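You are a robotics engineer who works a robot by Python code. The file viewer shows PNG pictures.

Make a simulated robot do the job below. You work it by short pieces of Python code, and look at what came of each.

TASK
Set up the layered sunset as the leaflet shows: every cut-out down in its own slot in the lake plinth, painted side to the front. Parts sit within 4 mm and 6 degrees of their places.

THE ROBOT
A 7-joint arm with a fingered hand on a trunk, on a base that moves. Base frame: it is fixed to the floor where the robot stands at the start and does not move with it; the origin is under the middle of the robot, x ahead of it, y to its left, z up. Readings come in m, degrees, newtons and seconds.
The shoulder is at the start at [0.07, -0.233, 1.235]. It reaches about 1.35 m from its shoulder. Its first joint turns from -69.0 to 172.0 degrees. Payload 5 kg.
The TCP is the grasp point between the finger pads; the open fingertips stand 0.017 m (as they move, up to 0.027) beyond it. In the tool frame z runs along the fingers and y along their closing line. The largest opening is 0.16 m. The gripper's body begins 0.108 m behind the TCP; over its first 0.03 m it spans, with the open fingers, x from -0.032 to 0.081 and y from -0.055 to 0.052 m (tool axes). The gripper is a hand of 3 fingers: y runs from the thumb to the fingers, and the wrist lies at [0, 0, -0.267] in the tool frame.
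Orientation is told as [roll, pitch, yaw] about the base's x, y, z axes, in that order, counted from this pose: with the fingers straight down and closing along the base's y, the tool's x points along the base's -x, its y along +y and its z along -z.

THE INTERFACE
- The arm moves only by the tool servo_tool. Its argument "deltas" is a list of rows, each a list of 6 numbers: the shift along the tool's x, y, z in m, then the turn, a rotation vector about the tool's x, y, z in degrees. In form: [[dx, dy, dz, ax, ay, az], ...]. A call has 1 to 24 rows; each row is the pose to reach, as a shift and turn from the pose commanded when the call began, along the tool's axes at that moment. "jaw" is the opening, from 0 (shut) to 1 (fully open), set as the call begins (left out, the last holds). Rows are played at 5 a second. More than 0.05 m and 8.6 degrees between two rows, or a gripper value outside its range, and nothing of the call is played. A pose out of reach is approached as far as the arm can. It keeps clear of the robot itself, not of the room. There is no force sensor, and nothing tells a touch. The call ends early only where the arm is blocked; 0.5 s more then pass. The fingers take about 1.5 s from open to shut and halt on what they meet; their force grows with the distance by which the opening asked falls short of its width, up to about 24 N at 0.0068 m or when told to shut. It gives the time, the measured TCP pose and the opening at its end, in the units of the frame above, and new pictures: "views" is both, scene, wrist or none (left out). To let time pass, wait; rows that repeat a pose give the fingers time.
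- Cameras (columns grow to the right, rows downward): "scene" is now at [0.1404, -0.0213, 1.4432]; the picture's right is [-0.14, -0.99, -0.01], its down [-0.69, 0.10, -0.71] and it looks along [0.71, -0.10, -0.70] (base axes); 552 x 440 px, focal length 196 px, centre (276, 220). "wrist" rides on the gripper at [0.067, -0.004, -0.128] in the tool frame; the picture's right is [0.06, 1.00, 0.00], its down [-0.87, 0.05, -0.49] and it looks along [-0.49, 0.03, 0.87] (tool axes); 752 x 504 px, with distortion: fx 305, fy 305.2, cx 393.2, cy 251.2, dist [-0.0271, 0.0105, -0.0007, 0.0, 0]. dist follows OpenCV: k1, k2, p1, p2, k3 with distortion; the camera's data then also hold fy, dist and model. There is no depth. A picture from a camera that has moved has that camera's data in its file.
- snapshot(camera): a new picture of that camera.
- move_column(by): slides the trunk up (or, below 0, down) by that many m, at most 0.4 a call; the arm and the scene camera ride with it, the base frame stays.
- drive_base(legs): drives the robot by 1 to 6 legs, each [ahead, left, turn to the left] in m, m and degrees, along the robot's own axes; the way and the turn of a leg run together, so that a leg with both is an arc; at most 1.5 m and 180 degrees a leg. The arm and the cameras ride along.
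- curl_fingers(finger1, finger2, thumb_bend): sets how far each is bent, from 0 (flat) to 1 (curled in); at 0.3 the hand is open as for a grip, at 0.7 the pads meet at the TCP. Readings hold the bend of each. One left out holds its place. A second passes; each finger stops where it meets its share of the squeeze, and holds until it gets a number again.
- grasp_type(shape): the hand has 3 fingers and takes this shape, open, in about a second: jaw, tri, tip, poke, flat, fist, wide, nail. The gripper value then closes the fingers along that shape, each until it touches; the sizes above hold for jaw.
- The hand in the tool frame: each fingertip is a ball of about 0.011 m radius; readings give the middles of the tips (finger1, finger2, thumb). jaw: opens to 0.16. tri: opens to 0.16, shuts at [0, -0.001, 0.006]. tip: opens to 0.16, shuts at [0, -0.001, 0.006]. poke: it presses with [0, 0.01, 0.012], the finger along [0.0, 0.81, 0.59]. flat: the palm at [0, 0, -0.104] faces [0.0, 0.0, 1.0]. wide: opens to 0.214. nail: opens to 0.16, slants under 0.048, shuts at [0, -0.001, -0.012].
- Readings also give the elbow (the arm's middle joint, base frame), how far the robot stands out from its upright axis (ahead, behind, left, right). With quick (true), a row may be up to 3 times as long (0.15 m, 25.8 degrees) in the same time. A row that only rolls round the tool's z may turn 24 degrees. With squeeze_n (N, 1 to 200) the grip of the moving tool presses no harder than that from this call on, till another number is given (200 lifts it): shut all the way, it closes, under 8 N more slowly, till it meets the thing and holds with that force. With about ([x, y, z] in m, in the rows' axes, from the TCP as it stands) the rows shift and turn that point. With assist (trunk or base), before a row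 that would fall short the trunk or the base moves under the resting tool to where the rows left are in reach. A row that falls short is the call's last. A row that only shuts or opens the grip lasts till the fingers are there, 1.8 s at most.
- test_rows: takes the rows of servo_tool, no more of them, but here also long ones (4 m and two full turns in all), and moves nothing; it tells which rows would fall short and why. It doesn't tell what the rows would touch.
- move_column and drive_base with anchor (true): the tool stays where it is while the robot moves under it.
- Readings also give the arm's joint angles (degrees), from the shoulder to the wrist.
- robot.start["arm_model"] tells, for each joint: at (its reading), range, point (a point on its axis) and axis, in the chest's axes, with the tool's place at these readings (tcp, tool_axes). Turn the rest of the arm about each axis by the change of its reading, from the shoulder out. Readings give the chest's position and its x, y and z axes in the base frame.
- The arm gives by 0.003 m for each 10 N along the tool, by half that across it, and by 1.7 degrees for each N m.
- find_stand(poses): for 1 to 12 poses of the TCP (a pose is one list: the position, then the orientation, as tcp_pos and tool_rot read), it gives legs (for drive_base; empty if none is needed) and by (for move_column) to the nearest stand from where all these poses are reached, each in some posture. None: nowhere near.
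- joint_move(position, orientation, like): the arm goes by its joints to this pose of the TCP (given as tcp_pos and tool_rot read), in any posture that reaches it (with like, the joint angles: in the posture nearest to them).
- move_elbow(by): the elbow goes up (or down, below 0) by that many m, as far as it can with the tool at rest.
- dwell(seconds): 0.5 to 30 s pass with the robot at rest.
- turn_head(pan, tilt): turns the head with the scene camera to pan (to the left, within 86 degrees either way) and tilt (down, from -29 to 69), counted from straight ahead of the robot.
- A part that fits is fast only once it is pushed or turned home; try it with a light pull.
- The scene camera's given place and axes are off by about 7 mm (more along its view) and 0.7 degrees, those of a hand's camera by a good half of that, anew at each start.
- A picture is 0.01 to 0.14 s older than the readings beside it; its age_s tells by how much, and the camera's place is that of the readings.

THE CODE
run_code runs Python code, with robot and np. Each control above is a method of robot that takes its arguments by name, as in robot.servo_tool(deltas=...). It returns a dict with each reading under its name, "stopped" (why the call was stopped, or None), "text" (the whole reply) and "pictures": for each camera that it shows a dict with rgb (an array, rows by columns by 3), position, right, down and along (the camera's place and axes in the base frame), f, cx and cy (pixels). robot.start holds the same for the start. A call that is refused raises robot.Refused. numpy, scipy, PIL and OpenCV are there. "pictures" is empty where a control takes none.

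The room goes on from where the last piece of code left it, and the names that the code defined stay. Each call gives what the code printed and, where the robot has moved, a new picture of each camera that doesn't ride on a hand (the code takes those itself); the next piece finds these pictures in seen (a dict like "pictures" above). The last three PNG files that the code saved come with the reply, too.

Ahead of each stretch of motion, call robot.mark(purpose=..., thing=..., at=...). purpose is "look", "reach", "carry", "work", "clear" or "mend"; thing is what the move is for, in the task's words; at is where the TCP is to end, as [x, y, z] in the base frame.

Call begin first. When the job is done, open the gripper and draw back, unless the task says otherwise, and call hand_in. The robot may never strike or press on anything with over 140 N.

Request:
begin()

```text
The code runs in /workdir/runs/start0.
clock: 0.0
tcp_pos: [0.5799, -0.7673, 1.1106]
tool_rot: [0.0, 0.1, -0.1]
gripper_width: 0.1601
shape: jaw
bend: [0.3, 0.3, 0.3]
fingertips: [[0.0147, 0.0897, 0.0066], [-0.0154, 0.09, 0.0068], [0.0002, -0.0924, 0.0051]]
joint angles: [-7.6, 120.5, 1.3, 94.9, -79.8, 29.1, 10.0]
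elbow: [0.1465, -0.7196, 1.5122]
trunk travel left (down, up): [-0.625, 0.315]
robot x, y, heading: [0.0015, 0.003, 0.2]
stands out: [0.628, 0.28, 0.28, 0.873]
chest position: [0.0022, -0.0076, 1.2353]
chest axes: [[1.0, 0.0, -0.0025], [0.0, 1.0, 0.0063], [0.0025, -0.0063, 1.0]]
head pan, tilt: [-8.0, 44.4]
at 0 s; pictures: scene
```

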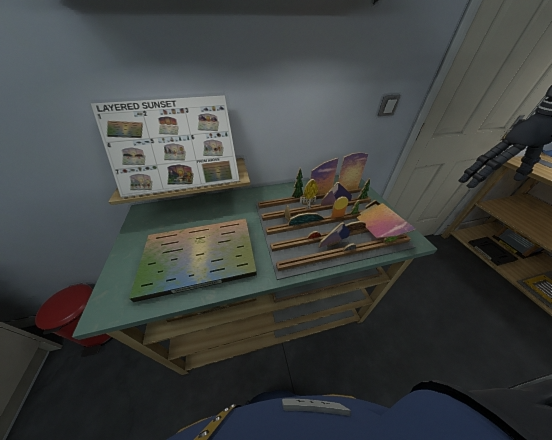

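```python
import numpy as np, cv2, json
from PIL import Image
print(robot.start.keys())
for k,v in robot.start.items():
    if k not in('pictures','text'): print(k,v)
p=robot.start['pictures']['scene']
print({k:v for k,v in p.items() if k!='rgb'})
im=Image.fromarray(p['rgb'])
im.crop((80,80,300,320)).resize((1100,1200),Image.LANCZOS).save('a.png')
im.crop((240,130,440,300)).resize((1200,1020),Image.LANCZOS).save('b.png')
w=robot.snapshot(camera='wrist')
print(w['text'])
Image.fromarray(w['pictures']['wrist']['rgb']).save('c.png')
print({k:v for k,v in w['pictures']['wrist'].items() if k!='rgb'})
```

```text
dict_keys(['stopped', 'text', 'clock', 'tcp_pos', 'tool_rot', 'gripper_width', 'shape', 'bend', 'fingertips', 'joint angles', 'elbow', 'trunk travel left (down, up)', 'robot x, y, heading', 'stands out', 'chest position', 'chest axes', 'head pan, tilt', 'pictures', 'arm_model'])
stopped None
clock 0.0
tcp_pos [0.5799, -0.7673, 1.1106]
tool_rot [0.0, 0.1, -0.1]
gripper_width 0.1601
shape jaw
bend [0.3, 0.3, 0.3]
fingertips [[0.0147, 0.0897, 0.0066], [-0.0154, 0.09, 0.0068], [0.0002, -0.0924, 0.0051]]
joint angles [-7.6, 120.5, 1.3, 94.9, -79.8, 29.1, 10.0]
elbow [0.1465, -0.7196, 1.5122]
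trunk travel left (down, up) [-0.625, 0.315]
robot x, y, heading [0.0015, 0.003, 0.2]
stands out [0.628, 0.28, 0.28, 0.873]
chest position [0.0022, -0.0076, 1.2353]
chest axes [[1.0, 0.0, -0.0025], [0.0, 1.0, 0.0063], [0.0025, -0.0063, 1.0]]
head pan, tilt [-8.0, 44.4]
arm_model {'at': [-7.56, 120.49, 1.32, 94.86, -79.77, 29.12, 10.0], 'range': [[-66.0, 170.0], [-23.0, 147.0], [-147.0, 147.0], [2.0, 144.0], [-84.0, 84.0], [-115.0, 115.0], [-172.0, 172.0]], 'point': [[0.0669, -0.1375, 0.0016], [0.0669, -0.2255, 0.0021], [0.0779, -0.3701, 0.0878], [0.1411, -0.7072, 0.2836], [0.5645, -0.7039, 0.2379], [0.5728, -0.7501, 0.1561], [0.573, -0.7507, 0.1011]], 'axis': [[0.0, -1.0, 0.0063], [-0.9916, 0.0008, 0.1291], [0.0655, -0.8585, 0.5086], [0.0884, 0.5126, 0.854], [0.1494, -0.8545, 0.4975], [0.9849, 0.1733, 0.002], [0.0041, -0.0119, -0.9999]], 'slides': [False, False, False, False, False, False, False], 'tcp': [0.5738, -0.7532, -0.1106], 'tool_axes': [[-1.0, 0.0003, -0.0041], [0.0003, 0.9999, -0.0119], [0.0041, -0.0119, -0.9999]]}
{'position': array([ 0.1404, -0.0213,  1.4432]), 'right': array([-0.1397, -0.9902, -0.0059]), 'down': array([-0.6944,  0.1022, -0.7123]), 'along': array([ 0.7059, -0.0954, -0.7019]), 'f': 195.8, 'cx': 276.0, 'cy': 220.0, 'age_s': 0.025}
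taken
{'position': array([ 0.513 , -0.7709,  1.2393]), 'right': array([-6.180e-02,  9.981e-01,  1.000e-04]), 'down': array([0.8686, 0.0537, 0.4926]), 'along': array([ 0.4917,  0.0304, -0.8703]), 'f': 305.0, 'cx': 393.2, 'cy': 251.2, 'fy': 305.2, 'dist': array([-0.0271,  0.0105, -0.0007,  0.    ,  0.    ]), 'model': 'radial', 'age_s': 0.025}
at 0 s; pictures: a.png, b.png, c.png
```

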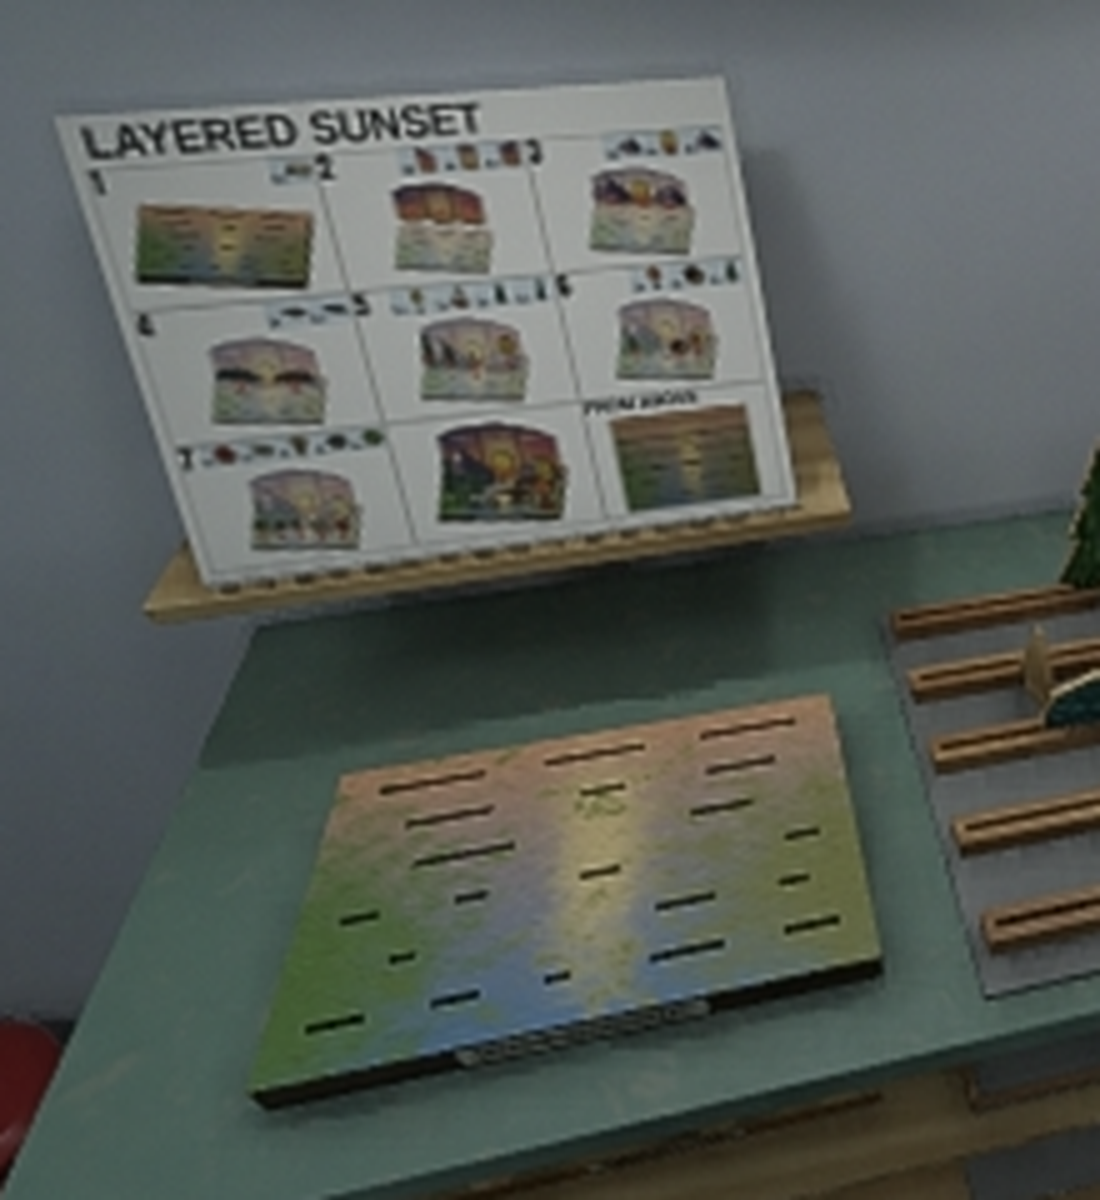

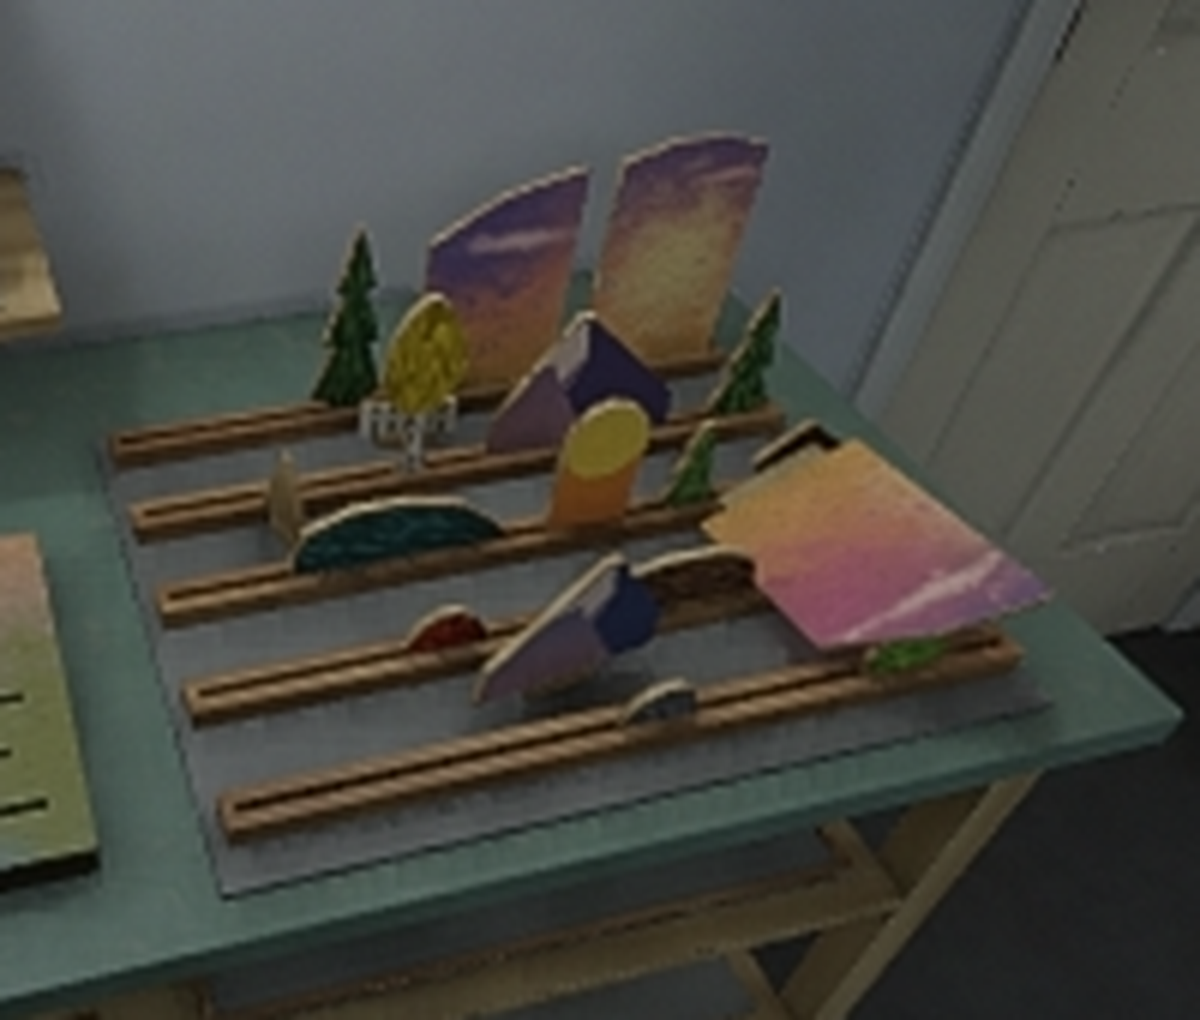

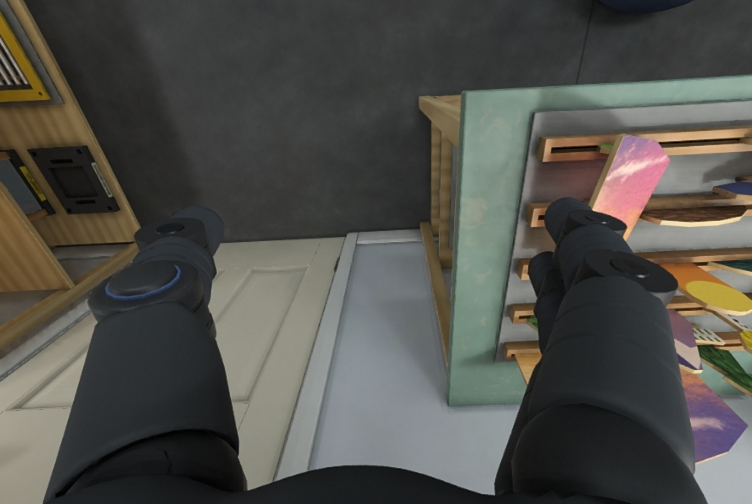

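```python
from scipy.spatial.transform import Rotation as Rot
np.set_printoptions(precision=4,suppress=True)
def KD(c):
    K=np.array([[c['f'],0,c['cx']],[0,c.get('fy',c['f']),c['cy']],[0,0,1.]])
    return K,np.array(c.get('dist',np.zeros(5)),float)
def Rc(c): return np.array([c['right'],c['down'],c['along']]).T
def ray(c,u,v):
    K,D=KD(c)
    x=cv2.undistortPoints(np.array([[[u,v]]],float),K,D)[0,0]
    d=Rc(c)@np.array([x[0],x[1],1]); return d/np.linalg.norm(d)
def proj(c,P):
    K,D=KD(c); P=np.atleast_2d(P)
    Q=(P-c['position'])@Rc(c)
    return cv2.projectPoints(Q.reshape(-1,1,3),np.zeros(3),np.zeros(3),K,D)[0].reshape(-1,2)
def onz(c,u,v,z):
    d=ray(c,u,v); return c['position']+d*(z-c['position'][2])/d[2]
def tri(obs):
    A=np.zeros((3,3));b=np.zeros(3)
    for c,u,v in obs:
        d=ray(c,u,v);M=np.eye(3)-np.outer(d,d);A+=M;b+=M@c['position']
    P=np.linalg.solve(A,b)
    return P,[np.round(proj(c,P)[0]-[u,v],1) for c,u,v in obs]
def crop(c,box,s,name,rot=False,gain=1.0):
    a=np.clip(c['rgb'].astype(float)*gain,0,255).astype(np.uint8)
    im=Image.fromarray(a).crop(box); im=im.resize((int(im.width*s),int(im.height*s)),Image.BICUBIC)
    if rot: im=im.rotate(180)
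    im.save(name)
S0=robot.start['pictures']['scene'];W0=w['pictures']['wrist']
print(tri([(S0,436.5,249),(W0,463,91)]))
print(tri([(S0,415.5,247.5),(W0,535,112)]))
print(tri([(S0,409.5,238),(W0,541,139)]))
print(tri([(S0,415,229.5),(W0,625,135)]))
print(tri([(S0,376,238),(W0,669,158)]))
crop(W0,(480,60,752,480),3,'a.png',rot=True,gain=1.2)
crop(S0,(300,185,430,275),9,'b.png',gain=1.5)
```

```text
(array([ 0.5139, -0.6901,  0.8324]), [array([-1.6, -1.2]), array([-1.5, -5.6])])
(array([ 0.5276, -0.6042,  0.8442]), [array([-1.9, -1.9]), array([-1.5, -7.7])])
(array([ 0.5583, -0.5947,  0.8617]), [array([-1. , -1.1]), array([-0.9, -4.4])])
(array([ 0.5364, -0.5575,  0.9428]), [array([-1.6, -1.9]), array([-1.4, -8.5])])
(array([ 0.564 , -0.4517,  0.8831]), [array([-1.1, -1.7]), array([-1.2, -6.4])])
at 0 s; pictures: a.png, b.png
```

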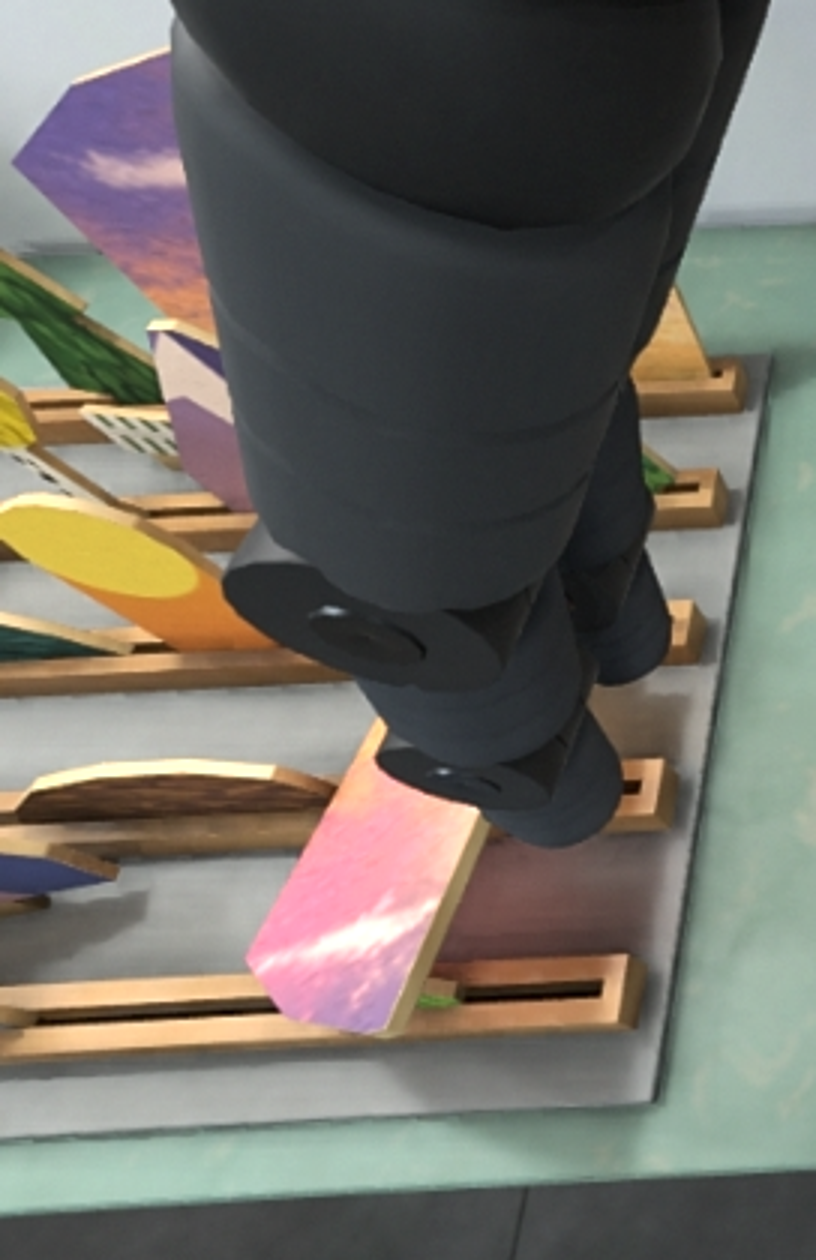

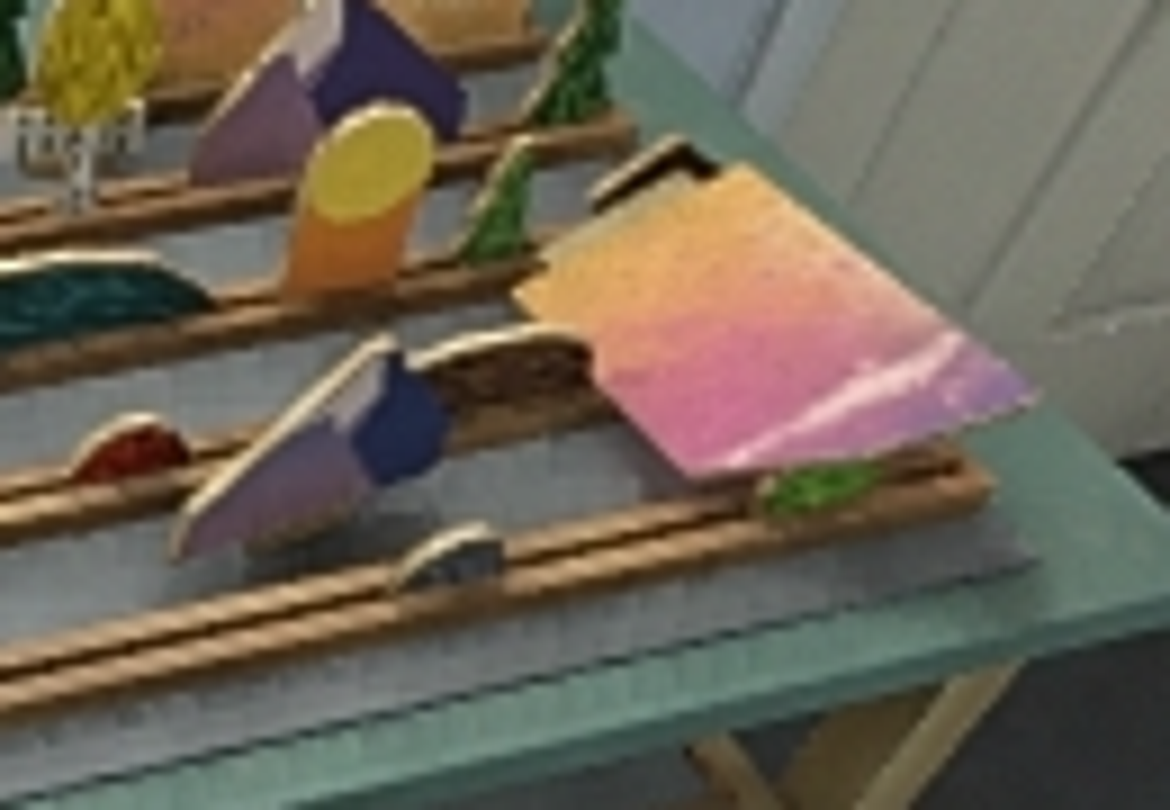

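```python
zt=0.83
for n,(u,v,z) in dict(tFR=(436.5,249,zt),tFL=(74,335,zt),tBL=(131,205,zt),pFL=(130,298,zt+.02),pFR=(256.5,272,zt+.02),pBR=(246,219,zt+.02),pBL=(148,235,zt+.02),
   mFL=(277,279,zt),mFR=(415.5,247.5,zt),mBL=(255.5,201,zt),r1L=(258.5,203,zt+.02),r2L=(262,215,zt+.02),r3L=(266.5,229.5,zt+.02),r4L=(271,245,zt+.02),r5L=(277,263.5,zt+.02),r5R=(409,237,zt+.02)).items():
    print(n,onz(S0,u,v,z))
for u,v in [(91,103),(225,95),(239,181),(121,197)]:
    d=ray(S0,u,v);print(d)
crop(S0,(440,60,552,200),8,'a.png',gain=1.6)
crop(S0,(85,90,245,205),8,'b.png',gain=1.5)
crop(S0,(255,145,385,250),9,'c.png',gain=1.6)
```

```text
tFR [ 0.5092 -0.6947  0.83  ]
tFL [0.3838 0.5215 0.83  ]
tBL [0.963  0.5796 0.83  ]
pFL [0.4629 0.392  0.85  ]
pFR [ 0.4971 -0.0011  0.85  ]
pBR [0.7621 0.0262 0.85  ]
pBL [0.7268 0.4199 0.85  ]
mFL [ 0.4722 -0.0679  0.83  ]
mFR [ 0.5275 -0.6196  0.83  ]
mBL [ 0.9047 -0.0229  0.83  ]
r1L [ 0.8627 -0.0359  0.85  ]
r2L [ 0.7773 -0.0449  0.85  ]
r3L [ 0.6875 -0.0555  0.85  ]
r4L [ 0.605 -0.064  0.85 ]
r5L [ 0.5203 -0.0749  0.85  ]
r5R [ 0.5659 -0.6078  0.85  ]
[ 0.8352  0.5194 -0.1805]
[ 0.9761  0.0801 -0.2022]
[ 0.8395  0.0688 -0.5389]
[ 0.7011  0.5281 -0.479 ]
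at 0 s; pictures: a.png, b.png, c.png
```

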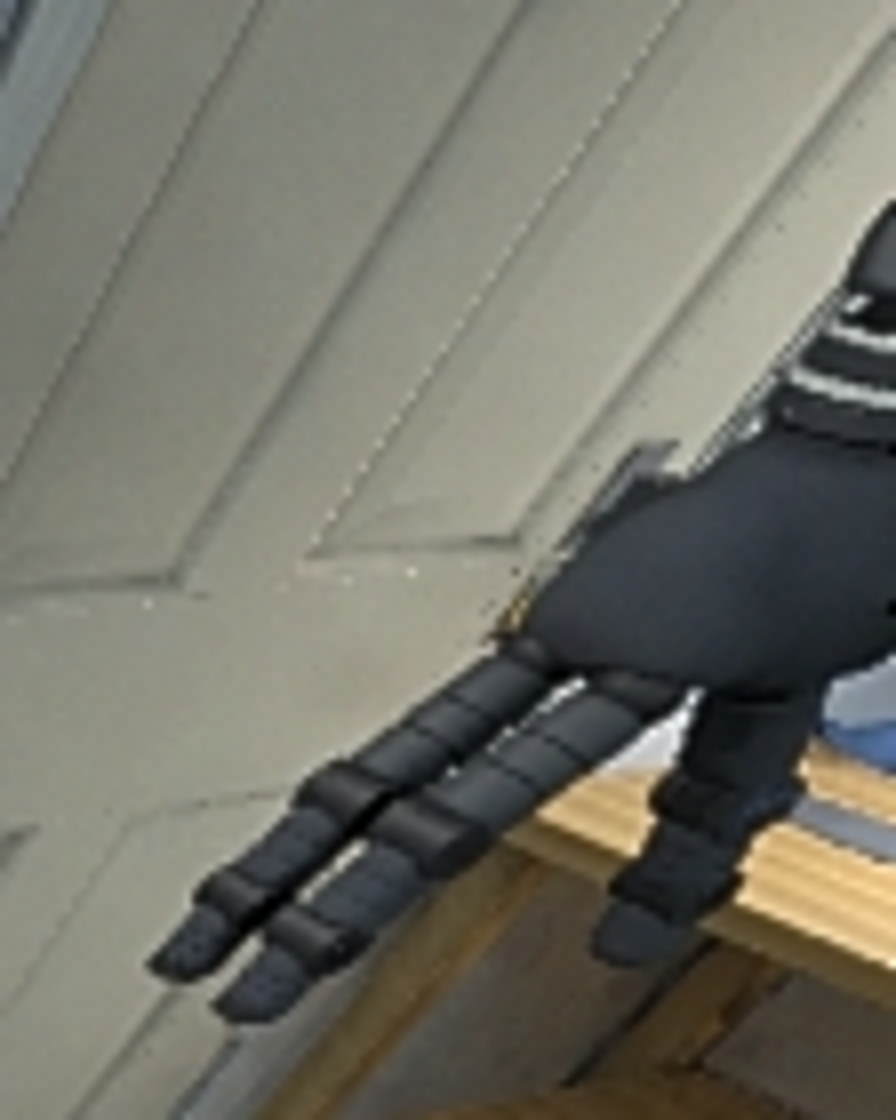

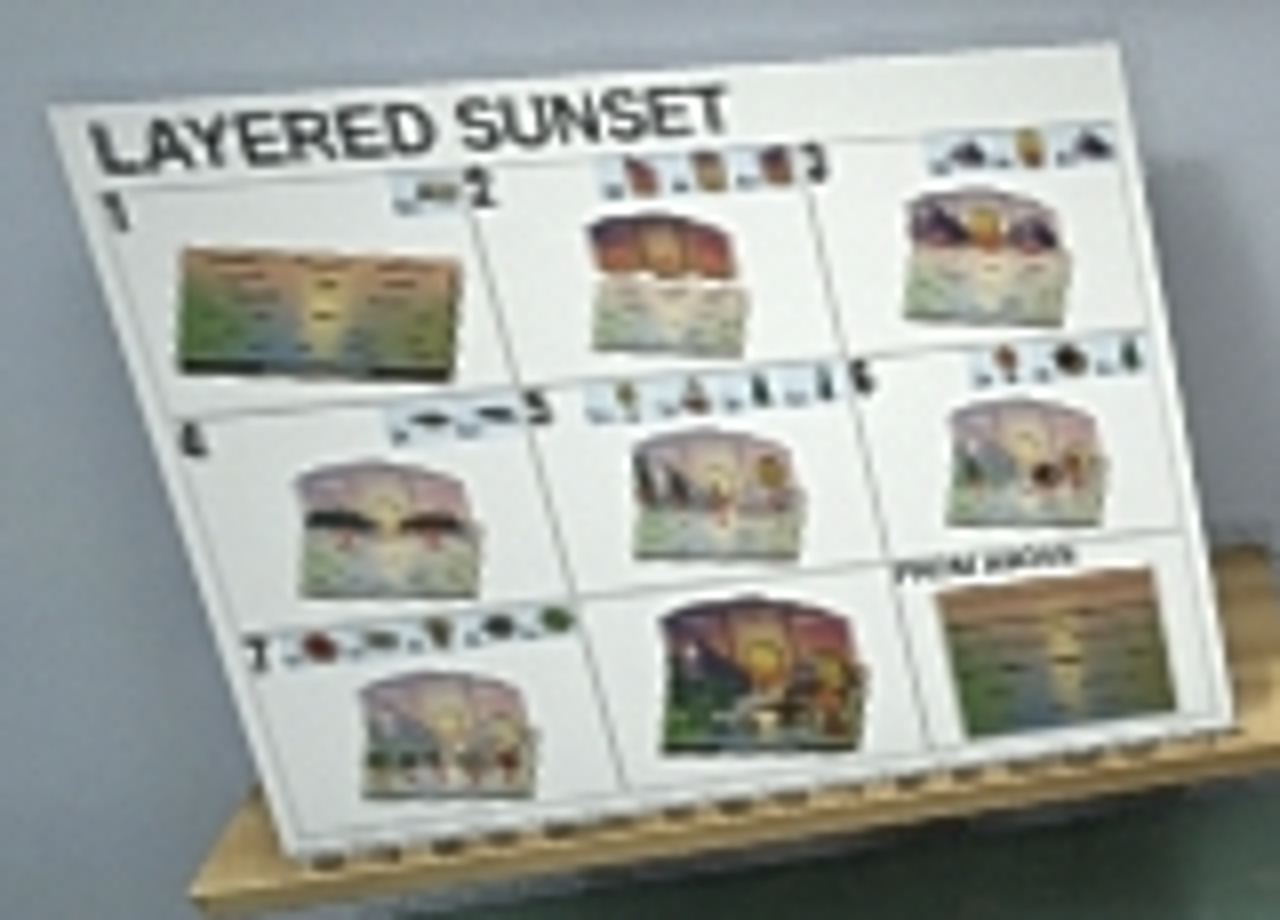

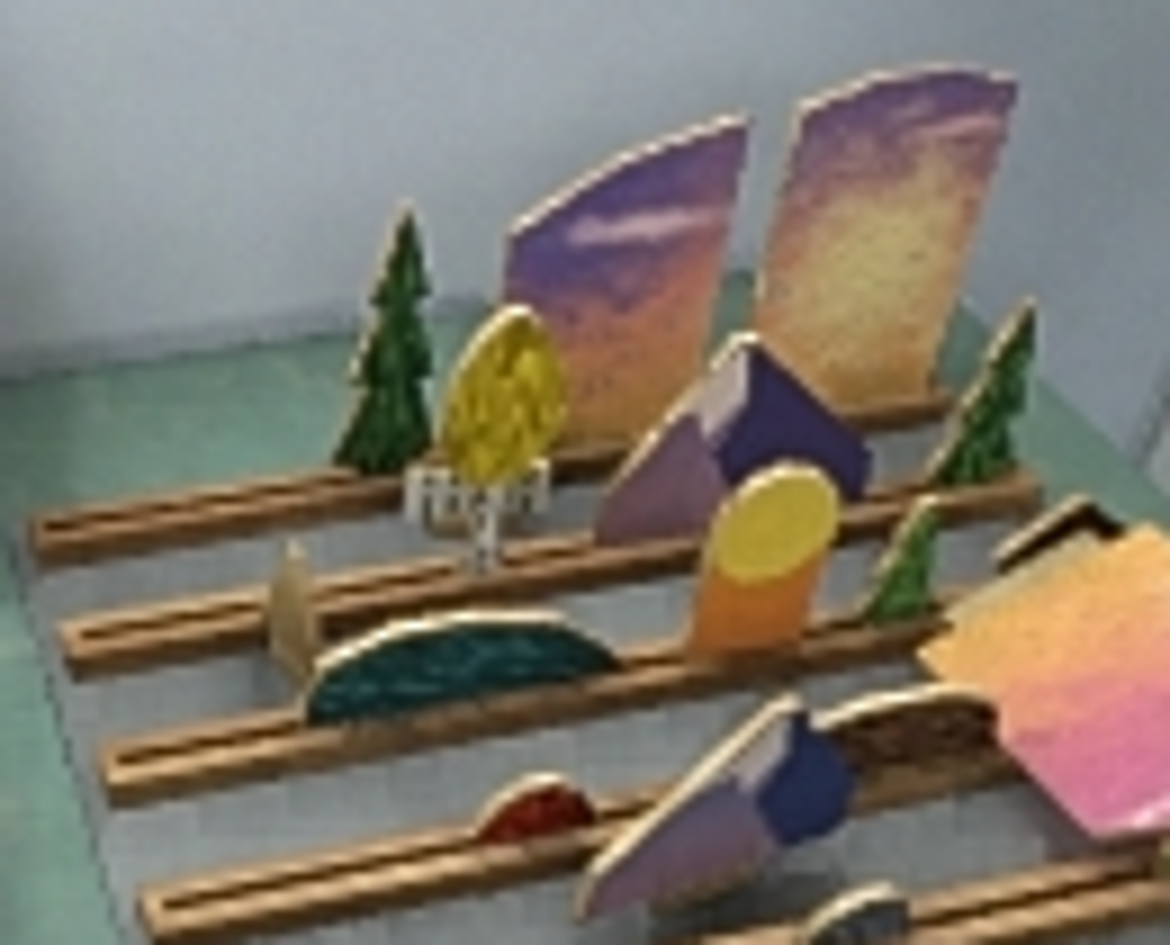

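```python
import pickle, time
R0=np.diag([-1.,1,-1])
def rpy2R(r): return Rot.from_euler('xyz',r,degrees=True).as_matrix()@R0
def R2rpy(R): return Rot.from_matrix(R@R0).as_euler('xyz',degrees=True)
def rv(R): return Rot.from_matrix(R).as_rotvec(degrees=True)
def Rv(v): return Rot.from_rotvec(np.array(v,float),degrees=True).as_matrix()
class St: pass
st=St(); st.p=np.array(robot.start['tcp_pos']); st.R=rpy2R(robot.start['tool_rot']); st.last=robot.start
st.mp=st.p.copy(); st.mR=st.R.copy()
LOG=[]
def rows_of(poses,p0=None,Rr=None):
    p0=st.p if p0 is None else p0; Rr=st.R if Rr is None else Rr
    return [list(map(float,np.r_[Rr.T@(p-p0),rv(Rr.T@R)])) for p,R in poses]
def upd(r):
    st.last=r; st.mp=np.array(r['tcp_pos']); st.mR=rpy2R(r['tool_rot'])
def keep(r,tag=''):
    out={}
    for k,c in r.get('pictures',{}).items():
        c=dict(c); c['tp']=st.mp.copy(); c['tR']=st.mR.copy(); c['tag']=tag; c['cam']=k; c['tips']=st.last.get('fingertips'); c['id']=len(LOG); LOG.append(c); out[k]=c
    return out
def seg(p0,Ra,p1,Rb,v=0.04,wv=7.5,ease=True):
    d=np.linalg.norm(p1-p0); a=rv(Ra.T@Rb); an=np.linalg.norm(a)
    n=max(d/v,an/wv)
    n=max(1,int(np.ceil(n+(1 if ease and n>2 else 0))))
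    if ease and n>3:
        wts=np.ones(n); wts[0]=wts[-1]=0.5; s=np.cumsum(wts)/wts.sum()
    else: s=np.arange(1,n+1)/n
    return [(p0+(p1-p0)*t,Ra@Rv(a*t)) for t in s]
def play(poses,views=None,tag='',**kw):
    out={}
    i=0
    while i<len(poses):
        ch=poses[i:i+24]; i+=24
        a=dict(kw)
        if views and i>=len(poses): a['views']=views
        r=robot.servo_tool(deltas=rows_of(ch),**a); upd(r)
        st.p,st.R=ch[-1][0].copy(),ch[-1][1].copy()
        e=st.mp-st.p; er=rv(st.mR@st.R.T)
        out=keep(r,tag)
        if r['stopped'] or np.linalg.norm(e)>0.006:
            print('!!',r['stopped'],r['text'],'err',e,er); st.bad=True
            return out
    st.bad=False
    print('t',r['clock'],'p',st.mp,'err mm',np.round(e*1000,1),'deg',np.round(er,2),'w',r['gripper_width'])
    return out
def go(p,R,v=0.04,**kw): return play(seg(st.p,st.R,np.array(p,float),R,v=v),**kw)
def test(poses):
    return robot.test_rows(deltas=rows_of(poses))['text']
for k,c in (('scene',S0),('wrist',W0)):
    c.update(tp=st.mp.copy(),tR=st.mR.copy(),tag='start',cam=k,id=len(LOG));LOG.append(c)
print(st.R.T@(W0['position']-st.p), st.R.T@Rc(W0))
L=[(np.array([0.62,-0.48,1.13]),rpy2R([0,-5,5])),(np.array([0.60,-0.22,1.13]),rpy2R([0,-5,5])),(np.array([0.60,0.20,1.08]),rpy2R([0,0,5])),(np.array([0.72,0.27,1.12]),rpy2R([0,-35,5]))]
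print(test(L))
```

```text
[ 0.0671 -0.0037 -0.1286] [[ 0.0635 -0.8676 -0.4932]
 [ 0.998   0.0552  0.0313]
 [ 0.     -0.4941  0.8694]]
would fall short: row 3, 4 (row 3: joint 2, 5 at its end (1 is at the shoulder); short by 0.289 m and 3.0 degrees; another posture of the arm reaches the last pose; with assist the robot looks for a place from which the rows are in reach)
fingertips at the last pose, as now bent (base frame): [[0.701, 0.36, 1.107], [0.725, 0.362, 1.125], [0.728, 0.18, 1.118]]
at 0 s; pictures: scene
```

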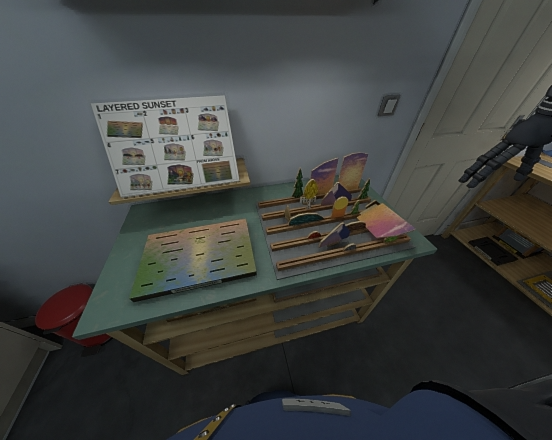

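```python
from scipy.optimize import least_squares
AM=robot.start['arm_model']
q0=np.array(AM['at']);QR=np.array(AM['range']);JP=np.array(AM['point']);JA=np.array(AM['axis']);JA/=np.linalg.norm(JA,axis=1)[:,None]
T0=np.array(AM['tcp']);TA=np.array(AM['tool_axes']).T
def rod(a,t):
    K=np.array([[0,-a[2],a[1]],[a[2],0,-a[0]],[-a[1],a[0],0]]);return np.eye(3)+np.sin(t)*K+(1-np.cos(t))*K@K
def fk(q,cp,cR,full=False):
    R=cR.copy();t=cp.copy();pts=[];axs=[]
    for i in range(7):
        pts.append(R@JP[i]+t);axs.append(R@JA[i])
        Ri=rod(JA[i],np.radians(q[i]-q0[i])); t=t+R@(JP[i]-Ri@JP[i]); R=R@Ri
    if full: return R@T0+t,R@TA,np.array(pts),np.array(axs)
    return R@T0+t,R@TA
cp0=np.array(robot.start['chest position']);cR0=np.array(robot.start['chest axes']).T
print(fk(q0,cp0,cR0))
mid=QR.mean(1);half=(QR[:,1]-QR[:,0])/2
def ik(p,R,cp,cR,qi,wm=0.02):
    def f(q):
        a,B=fk(q,cp,cR); return np.r_[(a-p)*100,np.radians(rv(B@R.T))*30,wm*10*((q-mid)/half)**3]
    s=least_squares(f,np.clip(qi,QR[:,0]+.1,QR[:,1]-.1),bounds=(QR[:,0],QR[:,1]),max_nfev=60)
    return s.x,np.linalg.norm(s.fun[:6])
for dz in (0,0.15,0.3):
  for dy in (0,0.25):
    print('dz',dz,'dy',dy)
    for P in ([0.88,-0.5,1.0],[0.57,-0.55,0.88],[0.6,-0.2,0.9],[0.74,0.08,1.02],[0.72,0.35,1.02],[0.49,0.35,0.88],[0.51,0.05,0.88]):
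        q,e=ik(np.array(P),rpy2R([0,0,-84]),cp0+[0,dy,dz],cR0,q0)
        print(P,np.round(q),round(e,2),fk(q,cp0+[0,dy,dz],cR0,True)[2][3])
```

```text
(array([ 0.5757, -0.7601,  1.1185]), array([[-1.    ,  0.0003,  0.0016],
       [ 0.0003,  1.    , -0.0056],
       [-0.0016, -0.0056, -1.    ]]))
dz 0 dy 0
[0.88, -0.5, 1.0] [-53. 144.  31.  78. -62.  35. 119.] 0.0 [ 0.4593 -0.5514  1.4873]
[0.57, -0.55, 0.88] [-30. 121.   8. 119. -55.  11. 127.] 0.0 [ 0.2461 -0.7134  1.4698]
[0.6, -0.2, 0.9] [-56. 143.  47. 128. -58.   9. 167.] 0.0 [ 0.4699 -0.5467  1.4762]
[0.74, 0.08, 1.02] [-66. 147.  75. 114. -62.  15. 169.] 13.04 [ 0.5214 -0.5084  1.4265]
[0.72, 0.35, 1.02] [-66. 147.  73. 119. -40.  10. 172.] 31.48 [ 0.5217 -0.5086  1.4256]
[0.49, 0.35, 0.88] [-66. 147.  62. 135. -30.   1. 172.] 33.47 [ 0.5231 -0.5109  1.4189]
[0.51, 0.05, 0.88] [-66. 147.  61. 133. -50.   6. 172.] 12.37 [ 0.5232 -0.5113  1.418 ]
dz 0 dy 0.25
[0.88, -0.5, 1.0] [-57. 143.  11.  55. -53.  52. 102.] 0.0 [ 0.4673 -0.3163  1.4531]
[0.57, -0.55, 0.88] [-22. 117. -10.  96. -53.  22. 100.] 0.0 [ 0.1983 -0.4846  1.4563]
[0.6, -0.2, 0.9] [-38. 127.  21. 122. -56.  12. 139.] 0.0 [ 0.3116 -0.4258  1.4848]
[0.74, 0.08, 1.02] [-58. 147.  61. 107. -72.  22. 155.] 0.01 [ 0.493  -0.2614  1.4801]
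[0.72, 0.35, 1.02] [-66. 147.  76. 116. -60.  14. 171.] 13.87 [ 0.5213 -0.2583  1.4269]
[0.49, 0.35, 0.88] [-66. 147.  61. 134. -45.   4. 172.] 15.83 [ 0.5232 -0.2613  1.4179]
[0.51, 0.05, 0.88] [-66. 135.  60. 138. -68.   3. 172.] 0.93 [ 0.4627 -0.3545  1.3904]
dz 0.15 dy 0
[0.88, -0.5, 1.0] [-64. 142.  32.  78. -53.  28. 123.] 0.0 [ 0.4928 -0.5613  1.5576]
[0.57, -0.55, 0.88] [-50. 121.  12. 115. -44.   2. 126.] 0.0 [ 0.318  -0.7125  1.544 ]
[0.6, -0.2, 0.9] [-66. 147.  38. 124. -46.  -2. 164.] 1.17 [ 0.5229 -0.5196  1.5554]
[0.74, 0.08, 1.02] [-66. 147.  59. 117. -46.   7. 168.] 15.95 [ 0.5233 -0.5117  1.5671]
[0.72, 0.35, 1.02] [-66. 147.  62. 122. -32.   4. 172.] 34.77 [ 0.5231 -0.511   1.5688]
[0.49, 0.35, 0.88] [-66. 147.  52. 136. -24.  -4. 172.] 38.51 [ 0.5235 -0.5142  1.5625]
[0.51, 0.05, 0.88] [-66. 147.  44. 135. -34.  -6. 172.] 16.89 [ 0.5234 -0.5169  1.5585]
dz 0.15 dy 0.25
[0.88, -0.5, 1.0] [-66. 141.  11.  57. -38.  47. 112.] 0.0 [ 0.4894 -0.3275  1.5326]
[0.57, -0.55, 0.88] [ 77.  84. -94.  87. -73.  -1.  87.] 0.0 [ 0.1619 -0.5378  1.362 ]
[0.6, -0.2, 0.9] [-56. 128.  21. 118. -45.   1. 138.] 0.0 [ 0.3843 -0.4164  1.558 ]
[0.74, 0.08, 1.02] [-66. 147.  54. 108. -61.  12. 156.] 1.1 [ 0.5235 -0.2634  1.5639]
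[0.72, 0.35, 1.02] [-66. 147.  60. 119. -45.   7. 169.] 16.82 [ 0.5232 -0.2616  1.5674]
[0.49, 0.35, 0.88] [-66. 147.  45. 136. -32.  -6. 172.] 20.33 [ 0.5234 -0.2666  1.559 ]
[0.51, 0.05, 0.88] [-66. 147.  33. 133. -42. -11. 169.] 1.72 [ 0.5224 -0.2716  1.5532]
dz 0.3 dy 0
[0.88, -0.5, 1.0] [-66. 147.  14.  84. -25.  23. 137.] 4.42 [ 0.5188 -0.5311  1.6962]
[0.57, -0.55, 0.88] [ 62.  72. -93. 103. -63. -14. 112.] 0.0 [ 0.2524 -0.7559  1.4363]
[0.6, -0.2, 0.9] [  78.   41. -111.  112.  -66.  -19.  152.] 0.0 [ 0.5014 -0.5782  1.4314]
[0.74, 0.08, 1.02] [-66. 147.  45. 118. -32.   1. 164.] 21.9 [ 0.5234 -0.5165  1.7092]
[0.72, 0.35, 1.02] [-66. 147.  52. 123. -25.  -0. 170.] 40.47 [ 0.5235 -0.514   1.7129]
[0.49, 0.35, 0.88] [-66. 147.  43. 136. -19.  -6. 171.] 46.04 [ 0.5233 -0.5175  1.7078]
[0.51, 0.05, 0.88] [ 62.  19. -95. 109. -84. -29. 172.] 0.95 [ 0.545  -0.3815  1.2744]
dz 0.3 dy 0.25
[0.88, -0.5, 1.0] [-66. 143.  -2.  71. -12.  32. 131.] 6.7 [ 0.4926 -0.3232  1.6833]
[0.57, -0.55, 0.88] [ 56.  78. -86.  79. -60.  -1.  85.] 0.0 [ 0.2007 -0.5238  1.4512]
[0.6, -0.2, 0.9] [  70.   65. -100.  107.  -66.  -16.  123.] 0.01 [ 0.3254 -0.4743  1.4365]
[0.74, 0.08, 1.02] [-66. 147.  36. 111. -38.   4. 156.] 7.4 [ 0.5228 -0.2702  1.7047]
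[0.72, 0.35, 1.02] [-66. 147.  46. 120. -31.   1. 165.] 22.77 [ 0.5235 -0.2662  1.7095]
[0.49, 0.35, 0.88] [ 60.  15. -94. 107. -84. -30. 172.] 2.26 [ 0.5462 -0.0919  1.2576]
[0.51, 0.05, 0.88] [  73.   44. -112.  120.  -66.  -26.  157.] 0.0 [ 0.4773 -0.3463  1.4004]
at 0 s; pictures: none, as the robot has not moved
```

```python
def ik2(p,R,cp,cR,qi,it=60,k=0.15):
    q=np.array(qi,float)
    for _ in range(it):
        a,B,pts,axs=fk(q,cp,cR,True)
        e=np.r_[p-a,0.3*np.radians(rv(R@B.T))]
        J=np.vstack([np.cross(axs,a-pts).T,0.3*axs.T])
        Ji=J.T@np.linalg.inv(J@J.T+1e-4*np.eye(6))
        u=(q-mid)/half
        g=-k*u**5/np.radians(half)*(1 if _<it-6 else 0)
        dq=Ji@e+(np.eye(7)-Ji@J)@g
        m=np.abs(dq).max()
        if m>0.3:dq*=0.3/m
        q=np.clip(q+np.degrees(dq),QR[:,0],QR[:,1])
    a,B=fk(q,cp,cR)
    return q,np.linalg.norm(np.r_[p-a,0.3*np.radians(rv(R@B.T))])
def marg(q): return np.minimum(q-QR[:,0],QR[:,1]-q).min()
PT=[[0.9,-0.5,1.02],[0.57,-0.55,0.88],[0.6,-0.2,0.9],[0.74,0.08,1.02],[0.72,0.35,1.02],[0.49,0.35,0.88],[0.51,0.05,0.88]]
qB=np.array([60,60,-90,100,-60,-10,100.])
for dz in (0,0.15,0.3):
  for dy in (0.1,0.3,0.5):
    print('dz',dz,'dy',dy)
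    for P in PT:
        q,e=ik2(np.array(P),rpy2R([0,0,-84]),cp0+[0,dy,dz],cR0,qB)
        print(P,np.round(q),round(e,3),round(marg(q)),fk(q,cp0+[0,dy,dz],cR0,True)[2][3])
```

```text
dz 0 dy 0.1
[0.9, -0.5, 1.02] [ 119.   41. -137.   62.  -77.   31.   99.] 0.0 7 [ 0.4666 -0.4825  1.4276]
[0.57, -0.55, 0.88] [ 109.   83. -110.  108.  -84.    2.  108.] 0.033 0 [ 0.1667 -0.6871  1.2557]
[0.6, -0.2, 0.9] [ 117.   53. -122.  127.  -72.    7.  155.] 0.0 12 [ 0.4051 -0.5596  1.3844]
[0.74, 0.08, 1.02] [ 121.   19. -117.  103.  -68.   25.  165.] 0.0 7 [ 0.5414 -0.2877  1.5003]
[0.72, 0.35, 1.02] [ 116.   -5. -108.   84.  -73.   27.  172.] 0.004 0 [ 0.5766 -0.052   1.4656]
[0.49, 0.35, 0.88] [ 93.  -4. -92. 110. -84.   2. 172.] 0.141 0 [ 0.6257 -0.0537  1.2639]
[0.51, 0.05, 0.88] [ 106.   27. -108.  134.  -73.    3.  172.] 0.091 0 [ 0.5705 -0.3533  1.366 ]
dz 0 dy 0.3
[0.9, -0.5, 1.02] [ 109.   34. -147.   24.  -78.   61.   71.] 0.136 0 [ 0.5324 -0.2275  1.3606]
[0.57, -0.55, 0.88] [ 101.   86. -101.   83.  -84.    1.   81.] 0.047 0 [ 0.148  -0.4904  1.2438]
[0.6, -0.2, 0.9] [ 119.   71. -123.  118.  -81.    6.  128.] 0.0 3 [ 0.2627 -0.4547  1.3212]
[0.74, 0.08, 1.02] [ 125.   36. -124.  108.  -70.   23.  151.] 0.0 14 [ 0.4676 -0.2388  1.49  ]
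[0.72, 0.35, 1.02] [ 120.   14. -114.  102.  -68.   25.  171.] 0.0 1 [ 0.5554 -0.0342  1.5006]
[0.49, 0.35, 0.88] [ 100.   16. -101.  130.  -78.    3.  172.] 0.133 0 [ 0.6119 -0.0492  1.3292]
[0.51, 0.05, 0.88] [ 115.   50. -122.  139.  -70.    2.  168.] 0.0 4 [ 0.4258 -0.3434  1.3817]
dz 0 dy 0.5
[0.9, -0.5, 1.02] [ 101.   41. -147.    2.    1.   97.  130.] 0.344 0 [ 0.5048 -0.0855  1.2893]
[0.57, -0.55, 0.88] [ 106.   74. -119.   42.  -84.   13.   51.] 0.003 0 [ 0.2521 -0.2643  1.2707]
[0.6, -0.2, 0.9] [ 119.   81. -121.  100.  -84.    4.  101.] 0.029 0 [ 0.1819 -0.283   1.2771]
[0.74, 0.08, 1.02] [ 129.   50. -131.  103.  -75.   21.  131.] 0.0 9 [ 0.3801 -0.1455  1.4596]
[0.72, 0.35, 1.02] [ 124.   31. -121.  110.  -69.   23.  159.] 0.0 13 [0.4905 0.0015 1.4981]
[0.49, 0.35, 0.88] [ 113.   37. -118.  140.  -68.    2.  172.] 0.058 0 [ 0.5078 -0.0446  1.4014]
[0.51, 0.05, 0.88] [ 115.   76. -118.  132.  -83.    2.  139.] 0.0 1 [ 0.2319 -0.269   1.2915]
dz 0.15 dy 0.1
[0.9, -0.5, 1.02] [ 105.   45. -124.   62.  -74.   20.  100.] 0.0 10 [ 0.4782 -0.5101  1.4717]
[0.57, -0.55, 0.88] [ 76.  82. -92. 104. -75.  -6. 105.] 0.0 9 [ 0.1829 -0.6835  1.3559]
[0.6, -0.2, 0.9] [  96.   53. -116.  121.  -70.   -8.  150.] 0.0 14 [ 0.4325 -0.5624  1.4077]
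[0.74, 0.08, 1.02] [ 107.   20. -116.  102.  -68.   12.  165.] 0.0 7 [ 0.5894 -0.293   1.5295]
[0.72, 0.35, 1.02] [ 103.   -5. -109.   83.  -72.   15.  172.] 0.003 0 [ 0.6148 -0.0503  1.4966]
[0.49, 0.35, 0.88] [ 78.  -4. -97. 104. -84. -13. 172.] 0.108 0 [ 0.6139 -0.0553  1.2676]
[0.51, 0.05, 0.88] [  88.   27. -109.  127.  -75.  -13.  172.] 0.059 0 [ 0.5866 -0.3525  1.3555]
dz 0.15 dy 0.3
[0.9, -0.5, 1.02] [  99.   38. -144.   27.  -70.   46.   78.] 0.0 3 [ 0.523  -0.2637  1.4257]
[0.57, -0.55, 0.88] [ 73.  84. -89.  80. -74.   1.  81.] 0.0 10 [ 0.1651 -0.487   1.3576]
[0.6, -0.2, 0.9] [  90.   72. -107.  113.  -75.   -6.  125.] 0.0 9 [ 0.2795 -0.4551  1.3752]
[0.74, 0.08, 1.02] [ 110.   38. -120.  107.  -69.   10.  151.] 0.0 15 [ 0.5115 -0.2531  1.5228]
[0.72, 0.35, 1.02] [ 107.   14. -114.  101.  -68.   12.  170.] 0.0 2 [ 0.6039 -0.0356  1.5286]
[0.49, 0.35, 0.88] [  83.   16. -103.  123.  -81.  -14.  172.] 0.1 0 [ 0.6144 -0.0506  1.3104]
[0.51, 0.05, 0.88] [  93.   50. -118.  132.  -69.  -15.  162.] 0.0 10 [ 0.4537 -0.3441  1.3914]
dz 0.15 dy 0.5
[0.9, -0.5, 1.02] [  90.   41. -147.    2.   -1.   87.  129.] 0.282 0 [ 0.5049 -0.0877  1.3518]
[0.57, -0.55, 0.88] [  81.   72. -103.   38.  -74.   16.   52.] 0.0 10 [ 0.2737 -0.2557  1.3428]
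[0.6, -0.2, 0.9] [ 81.  81. -95.  96. -76.  -3.  99.] 0.0 8 [ 0.1949 -0.2812  1.363 ]
[0.74, 0.08, 1.02] [ 111.   54. -122.  103.  -73.    9.  131.] 0.0 11 [ 0.4104 -0.1666  1.4974]
[0.72, 0.35, 1.02] [ 109.   33. -118.  109.  -68.    9.  158.] 0.0 14 [ 0.5387 -0.0083  1.5292]
[0.49, 0.35, 0.88] [  93.   37. -117.  133.  -70.  -15.  172.] 0.025 0 [ 0.5371 -0.0458  1.3905]
[0.51, 0.05, 0.88] [  83.   75. -103.  126.  -75.  -13.  133.] 0.0 9 [ 0.2488 -0.2656  1.3549]
dz 0.3 dy 0.1
[0.9, -0.5, 1.02] [  88.   45. -111.   55.  -71.   11.   96.] 0.0 13 [ 0.4911 -0.5047  1.5091]
[0.57, -0.55, 0.88] [ 59.  76. -89.  95. -61. -10. 101.] 0.0 23 [ 0.2175 -0.6688  1.4475]
[0.6, -0.2, 0.9] [  74.   52. -105.  111.  -67.  -19.  141.] 0.0 17 [ 0.4268 -0.5534  1.425 ]
[0.74, 0.08, 1.02] [  92.   20. -113.   96.  -68.   -0.  160.] 0.0 12 [ 0.609  -0.2922  1.5414]
[0.72, 0.35, 1.02] [  89.   -6. -109.   77.  -71.    3.  167.] 0.0 5 [ 0.6244 -0.0438  1.5139]
[0.49, 0.35, 0.88] [ 63.  -3. -98.  93. -84. -27. 172.] 0.044 0 [ 0.5647 -0.0671  1.2772]
[0.51, 0.05, 0.88] [  75.   26. -113.  116.  -68.  -25.  172.] 0.002 0 [ 0.5689 -0.3466  1.3893]
dz 0.3 dy 0.3
[0.9, -0.5, 1.02] [  86.   36. -144.   22.  -56.   49.   87.] 0.0 3 [ 0.5323 -0.247   1.4742]
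[0.57, -0.55, 0.88] [ 59.  77. -89.  72. -60.   2.  80.] 0.0 24 [ 0.2081 -0.4721  1.4524]
[0.6, -0.2, 0.9] [ 67.  68. -96. 104. -66. -14. 118.] 0.0 18 [ 0.295  -0.4391  1.4372]
[0.74, 0.08, 1.02] [  93.   38. -114.  101.  -68.   -2.  146.] 0.0 16 [ 0.5312 -0.2546  1.5411]
[0.72, 0.35, 1.02] [  92.   14. -112.   95.  -68.   -0.  165.] 0.0 7 [ 0.623  -0.0336  1.5386]
[0.49, 0.35, 0.88] [  68.   17. -104.  112.  -79.  -27.  172.] 0.037 0 [ 0.5735 -0.0606  1.3211]
[0.51, 0.05, 0.88] [  70.   50. -107.  120.  -67.  -27.  150.] 0.0 17 [ 0.4299 -0.3416  1.3951]
dz 0.3 dy 0.5
[0.9, -0.5, 1.02] [  77.   40. -147.    2.   -1.   77.  130.] 0.212 0 [ 0.4913 -0.0814  1.4044]
[0.57, -0.55, 0.88] [  66.   62. -115.   25.  -56.   34.   61.] 0.0 23 [ 0.3355 -0.2105  1.4019]
[0.6, -0.2, 0.9] [ 63.  75. -90.  88. -63.  -6.  96.] 0.0 21 [ 0.2274 -0.2672  1.455 ]
[0.74, 0.08, 1.02] [  91.   54. -111.   97.  -70.   -2.  127.] 0.0 14 [ 0.427  -0.1675  1.5291]
[0.72, 0.35, 1.02] [  93.   33. -114.  103.  -68.   -3.  154.] 0.0 16 [ 0.5597 -0.009   1.5438]
[0.49, 0.35, 0.88] [  74.   38. -113.  121.  -68.  -28.  164.] 0.0 8 [ 0.5101 -0.0512  1.3904]
[0.51, 0.05, 0.88] [ 60.  70. -94. 115. -64. -22. 124.] 0.0 20 [ 0.2629 -0.2489  1.4206]
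at 0 s; pictures: none, as the robot has not moved
```

```python
PT=[[0.9,-0.5,1.05],[0.57,-0.55,0.88],[0.56,-0.55,1.05],[0.6,-0.2,0.9],[0.74,0.08,1.08],[0.72,0.35,1.08],[0.49,0.35,0.88],[0.49,0.35,1.0],[0.51,0.05,0.88]]
res=[]
t0=time.time()
for dz in (0.15,0.22,0.28):
  for dx in (-0.1,0,0.05):
   for dy in (0.1,0.2,0.3):
    ms=[]
    for P in PT:
        q,e=ik2(np.array(P),rpy2R([0,0,96]),cp0+[dx,dy,dz],cR0,[75,55,-105,100,-65,-10,-50],it=30)
        ms.append(round(marg(q)) if e<0.002 else -round(e*1000))
    print(dz,dx,dy,ms)
print(time.time()-t0)
```

```text
0.15 -0.1 0.1 [8, 12, 0, 14, 14, 13, 16, 17, 17]
0.15 -0.1 0.2 [-180, 12, -8, 12, 14, 14, 17, 18, 15]
0.15 -0.1 0.3 [-268, 12, -8, 12, 12, 15, 17, 17, 14]
0.15 0 0.1 [7, 11, -55, 12, 16, 16, 15, 16, 16]
0.15 0 0.2 [5, 11, -69, 11, 14, 16, 17, 19, 13]
0.15 0 0.3 [1, 12, -69, 10, 12, 16, 17, 15, 12]
0.15 0.05 0.1 [6, 11, -78, 12, 16, 17, 13, 14, 11]
0.15 0.05 0.2 [5, 12, -77, 10, 14, 17, 17, 18, 7]
0.15 0.05 0.3 [3, 12, -78, 9, 12, 17, 15, 9, 7]
0.22 -0.1 0.1 [11, 17, 4, 16, 14, 12, 16, 17, 17]
0.22 -0.1 0.2 [-149, 18, 3, 16, 14, 14, 17, 17, 16]
0.22 -0.1 0.3 [-252, 18, 3, 16, 13, 15, 17, 17, 16]
0.22 0 0.1 [9, 18, 0, 15, 16, 15, 15, 15, 17]
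0.22 0 0.2 [8, 19, -2, 15, 15, 16, 17, 18, 16]
0.22 0 0.3 [6, 19, 0, 15, 13, 16, 17, 17, 15]
0.22 0.05 0.1 [9, 19, -5, 14, 16, 16, 13, 13, 16]
0.22 0.05 0.2 [8, 20, -3, 14, 15, 17, 17, 18, 13]
0.22 0.05 0.3 [7, 20, -2, 15, 13, 17, 17, 12, 12]
0.28 -0.1 0.1 [10, 22, 8, 18, 15, 12, 15, 16, 18]
0.28 -0.1 0.2 [-144, 23, 8, 19, 14, 14, 17, 17, 18]
0.28 -0.1 0.3 [-245, 23, 8, 19, 14, 15, 17, 17, 18]
0.28 0 0.1 [12, 24, 7, 18, 16, 15, 15, 15, 17]
0.28 0 0.2 [11, 25, 7, 19, 15, 16, 16, 17, 17]
0.28 0 0.3 [5, 26, 7, 20, 14, 16, 17, 17, 18]
0.28 0.05 0.1 [12, 26, 7, 17, 16, 16, 14, 13, 17]
0.28 0.05 0.2 [11, 27, 7, 19, 15, 17, 16, 17, 17]
0.28 0.05 0.3 [10, 27, 7, 20, 14, 17, 17, 16, 17]
4.635592699050903
at 0 s; pictures: none, as the robot has not moved
```

```python
robot.mark(purpose='reach',thing='stand between the rack and the lake plinth',at=[0.58,-0.587,1.11])
r=robot.drive_base(legs=[[0,0.18,0]]);upd(r);print(r['text'])
S1=keep(r,'drive')['scene']
st.p=st.mp.copy();st.R=st.mR.copy()
def snap(cam='wrist',tag=''):
    r=robot.snapshot(camera=cam); return keep(r,tag)[cam]
W1=snap()
crop(W1,(0,0,752,504),2,'a.png',rot=True)
crop(S1,(280,130,480,310),6,'b.png',gain=1.5)
```

```text
clock: 2.1
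tcp_pos: [0.5811, -0.5844, 1.1095]
tool_rot: [0.1, 0.1, 0.0]
gripper_width: 0.1602
shape: jaw
bend: [0.3, 0.3, 0.3]
fingertips: [[0.0147, 0.0901, 0.0055], [-0.0159, 0.0904, 0.0058], [0.0002, -0.0924, 0.0051]]
joint angles: [-7.7, 120.5, 1.3, 94.7, -79.8, 29.2, 9.9]
elbow: [0.1495, -0.5338, 1.5149]
trunk travel left (down, up): [-0.625, 0.315]
robot x, y, heading: [-0.001, 0.1806, -0.0]
stands out: [0.628, 0.28, 0.28, 0.874]
chest position: [0.0035, 0.174, 1.235]
chest axes: [[1.0, 0.0016, -0.0025], [-0.0016, 1.0, 0.0062], [0.0025, -0.0062, 1.0]]
head pan, tilt: [-8.0, 44.4]
at 2 s; pictures: scene, a.png, b.png
```

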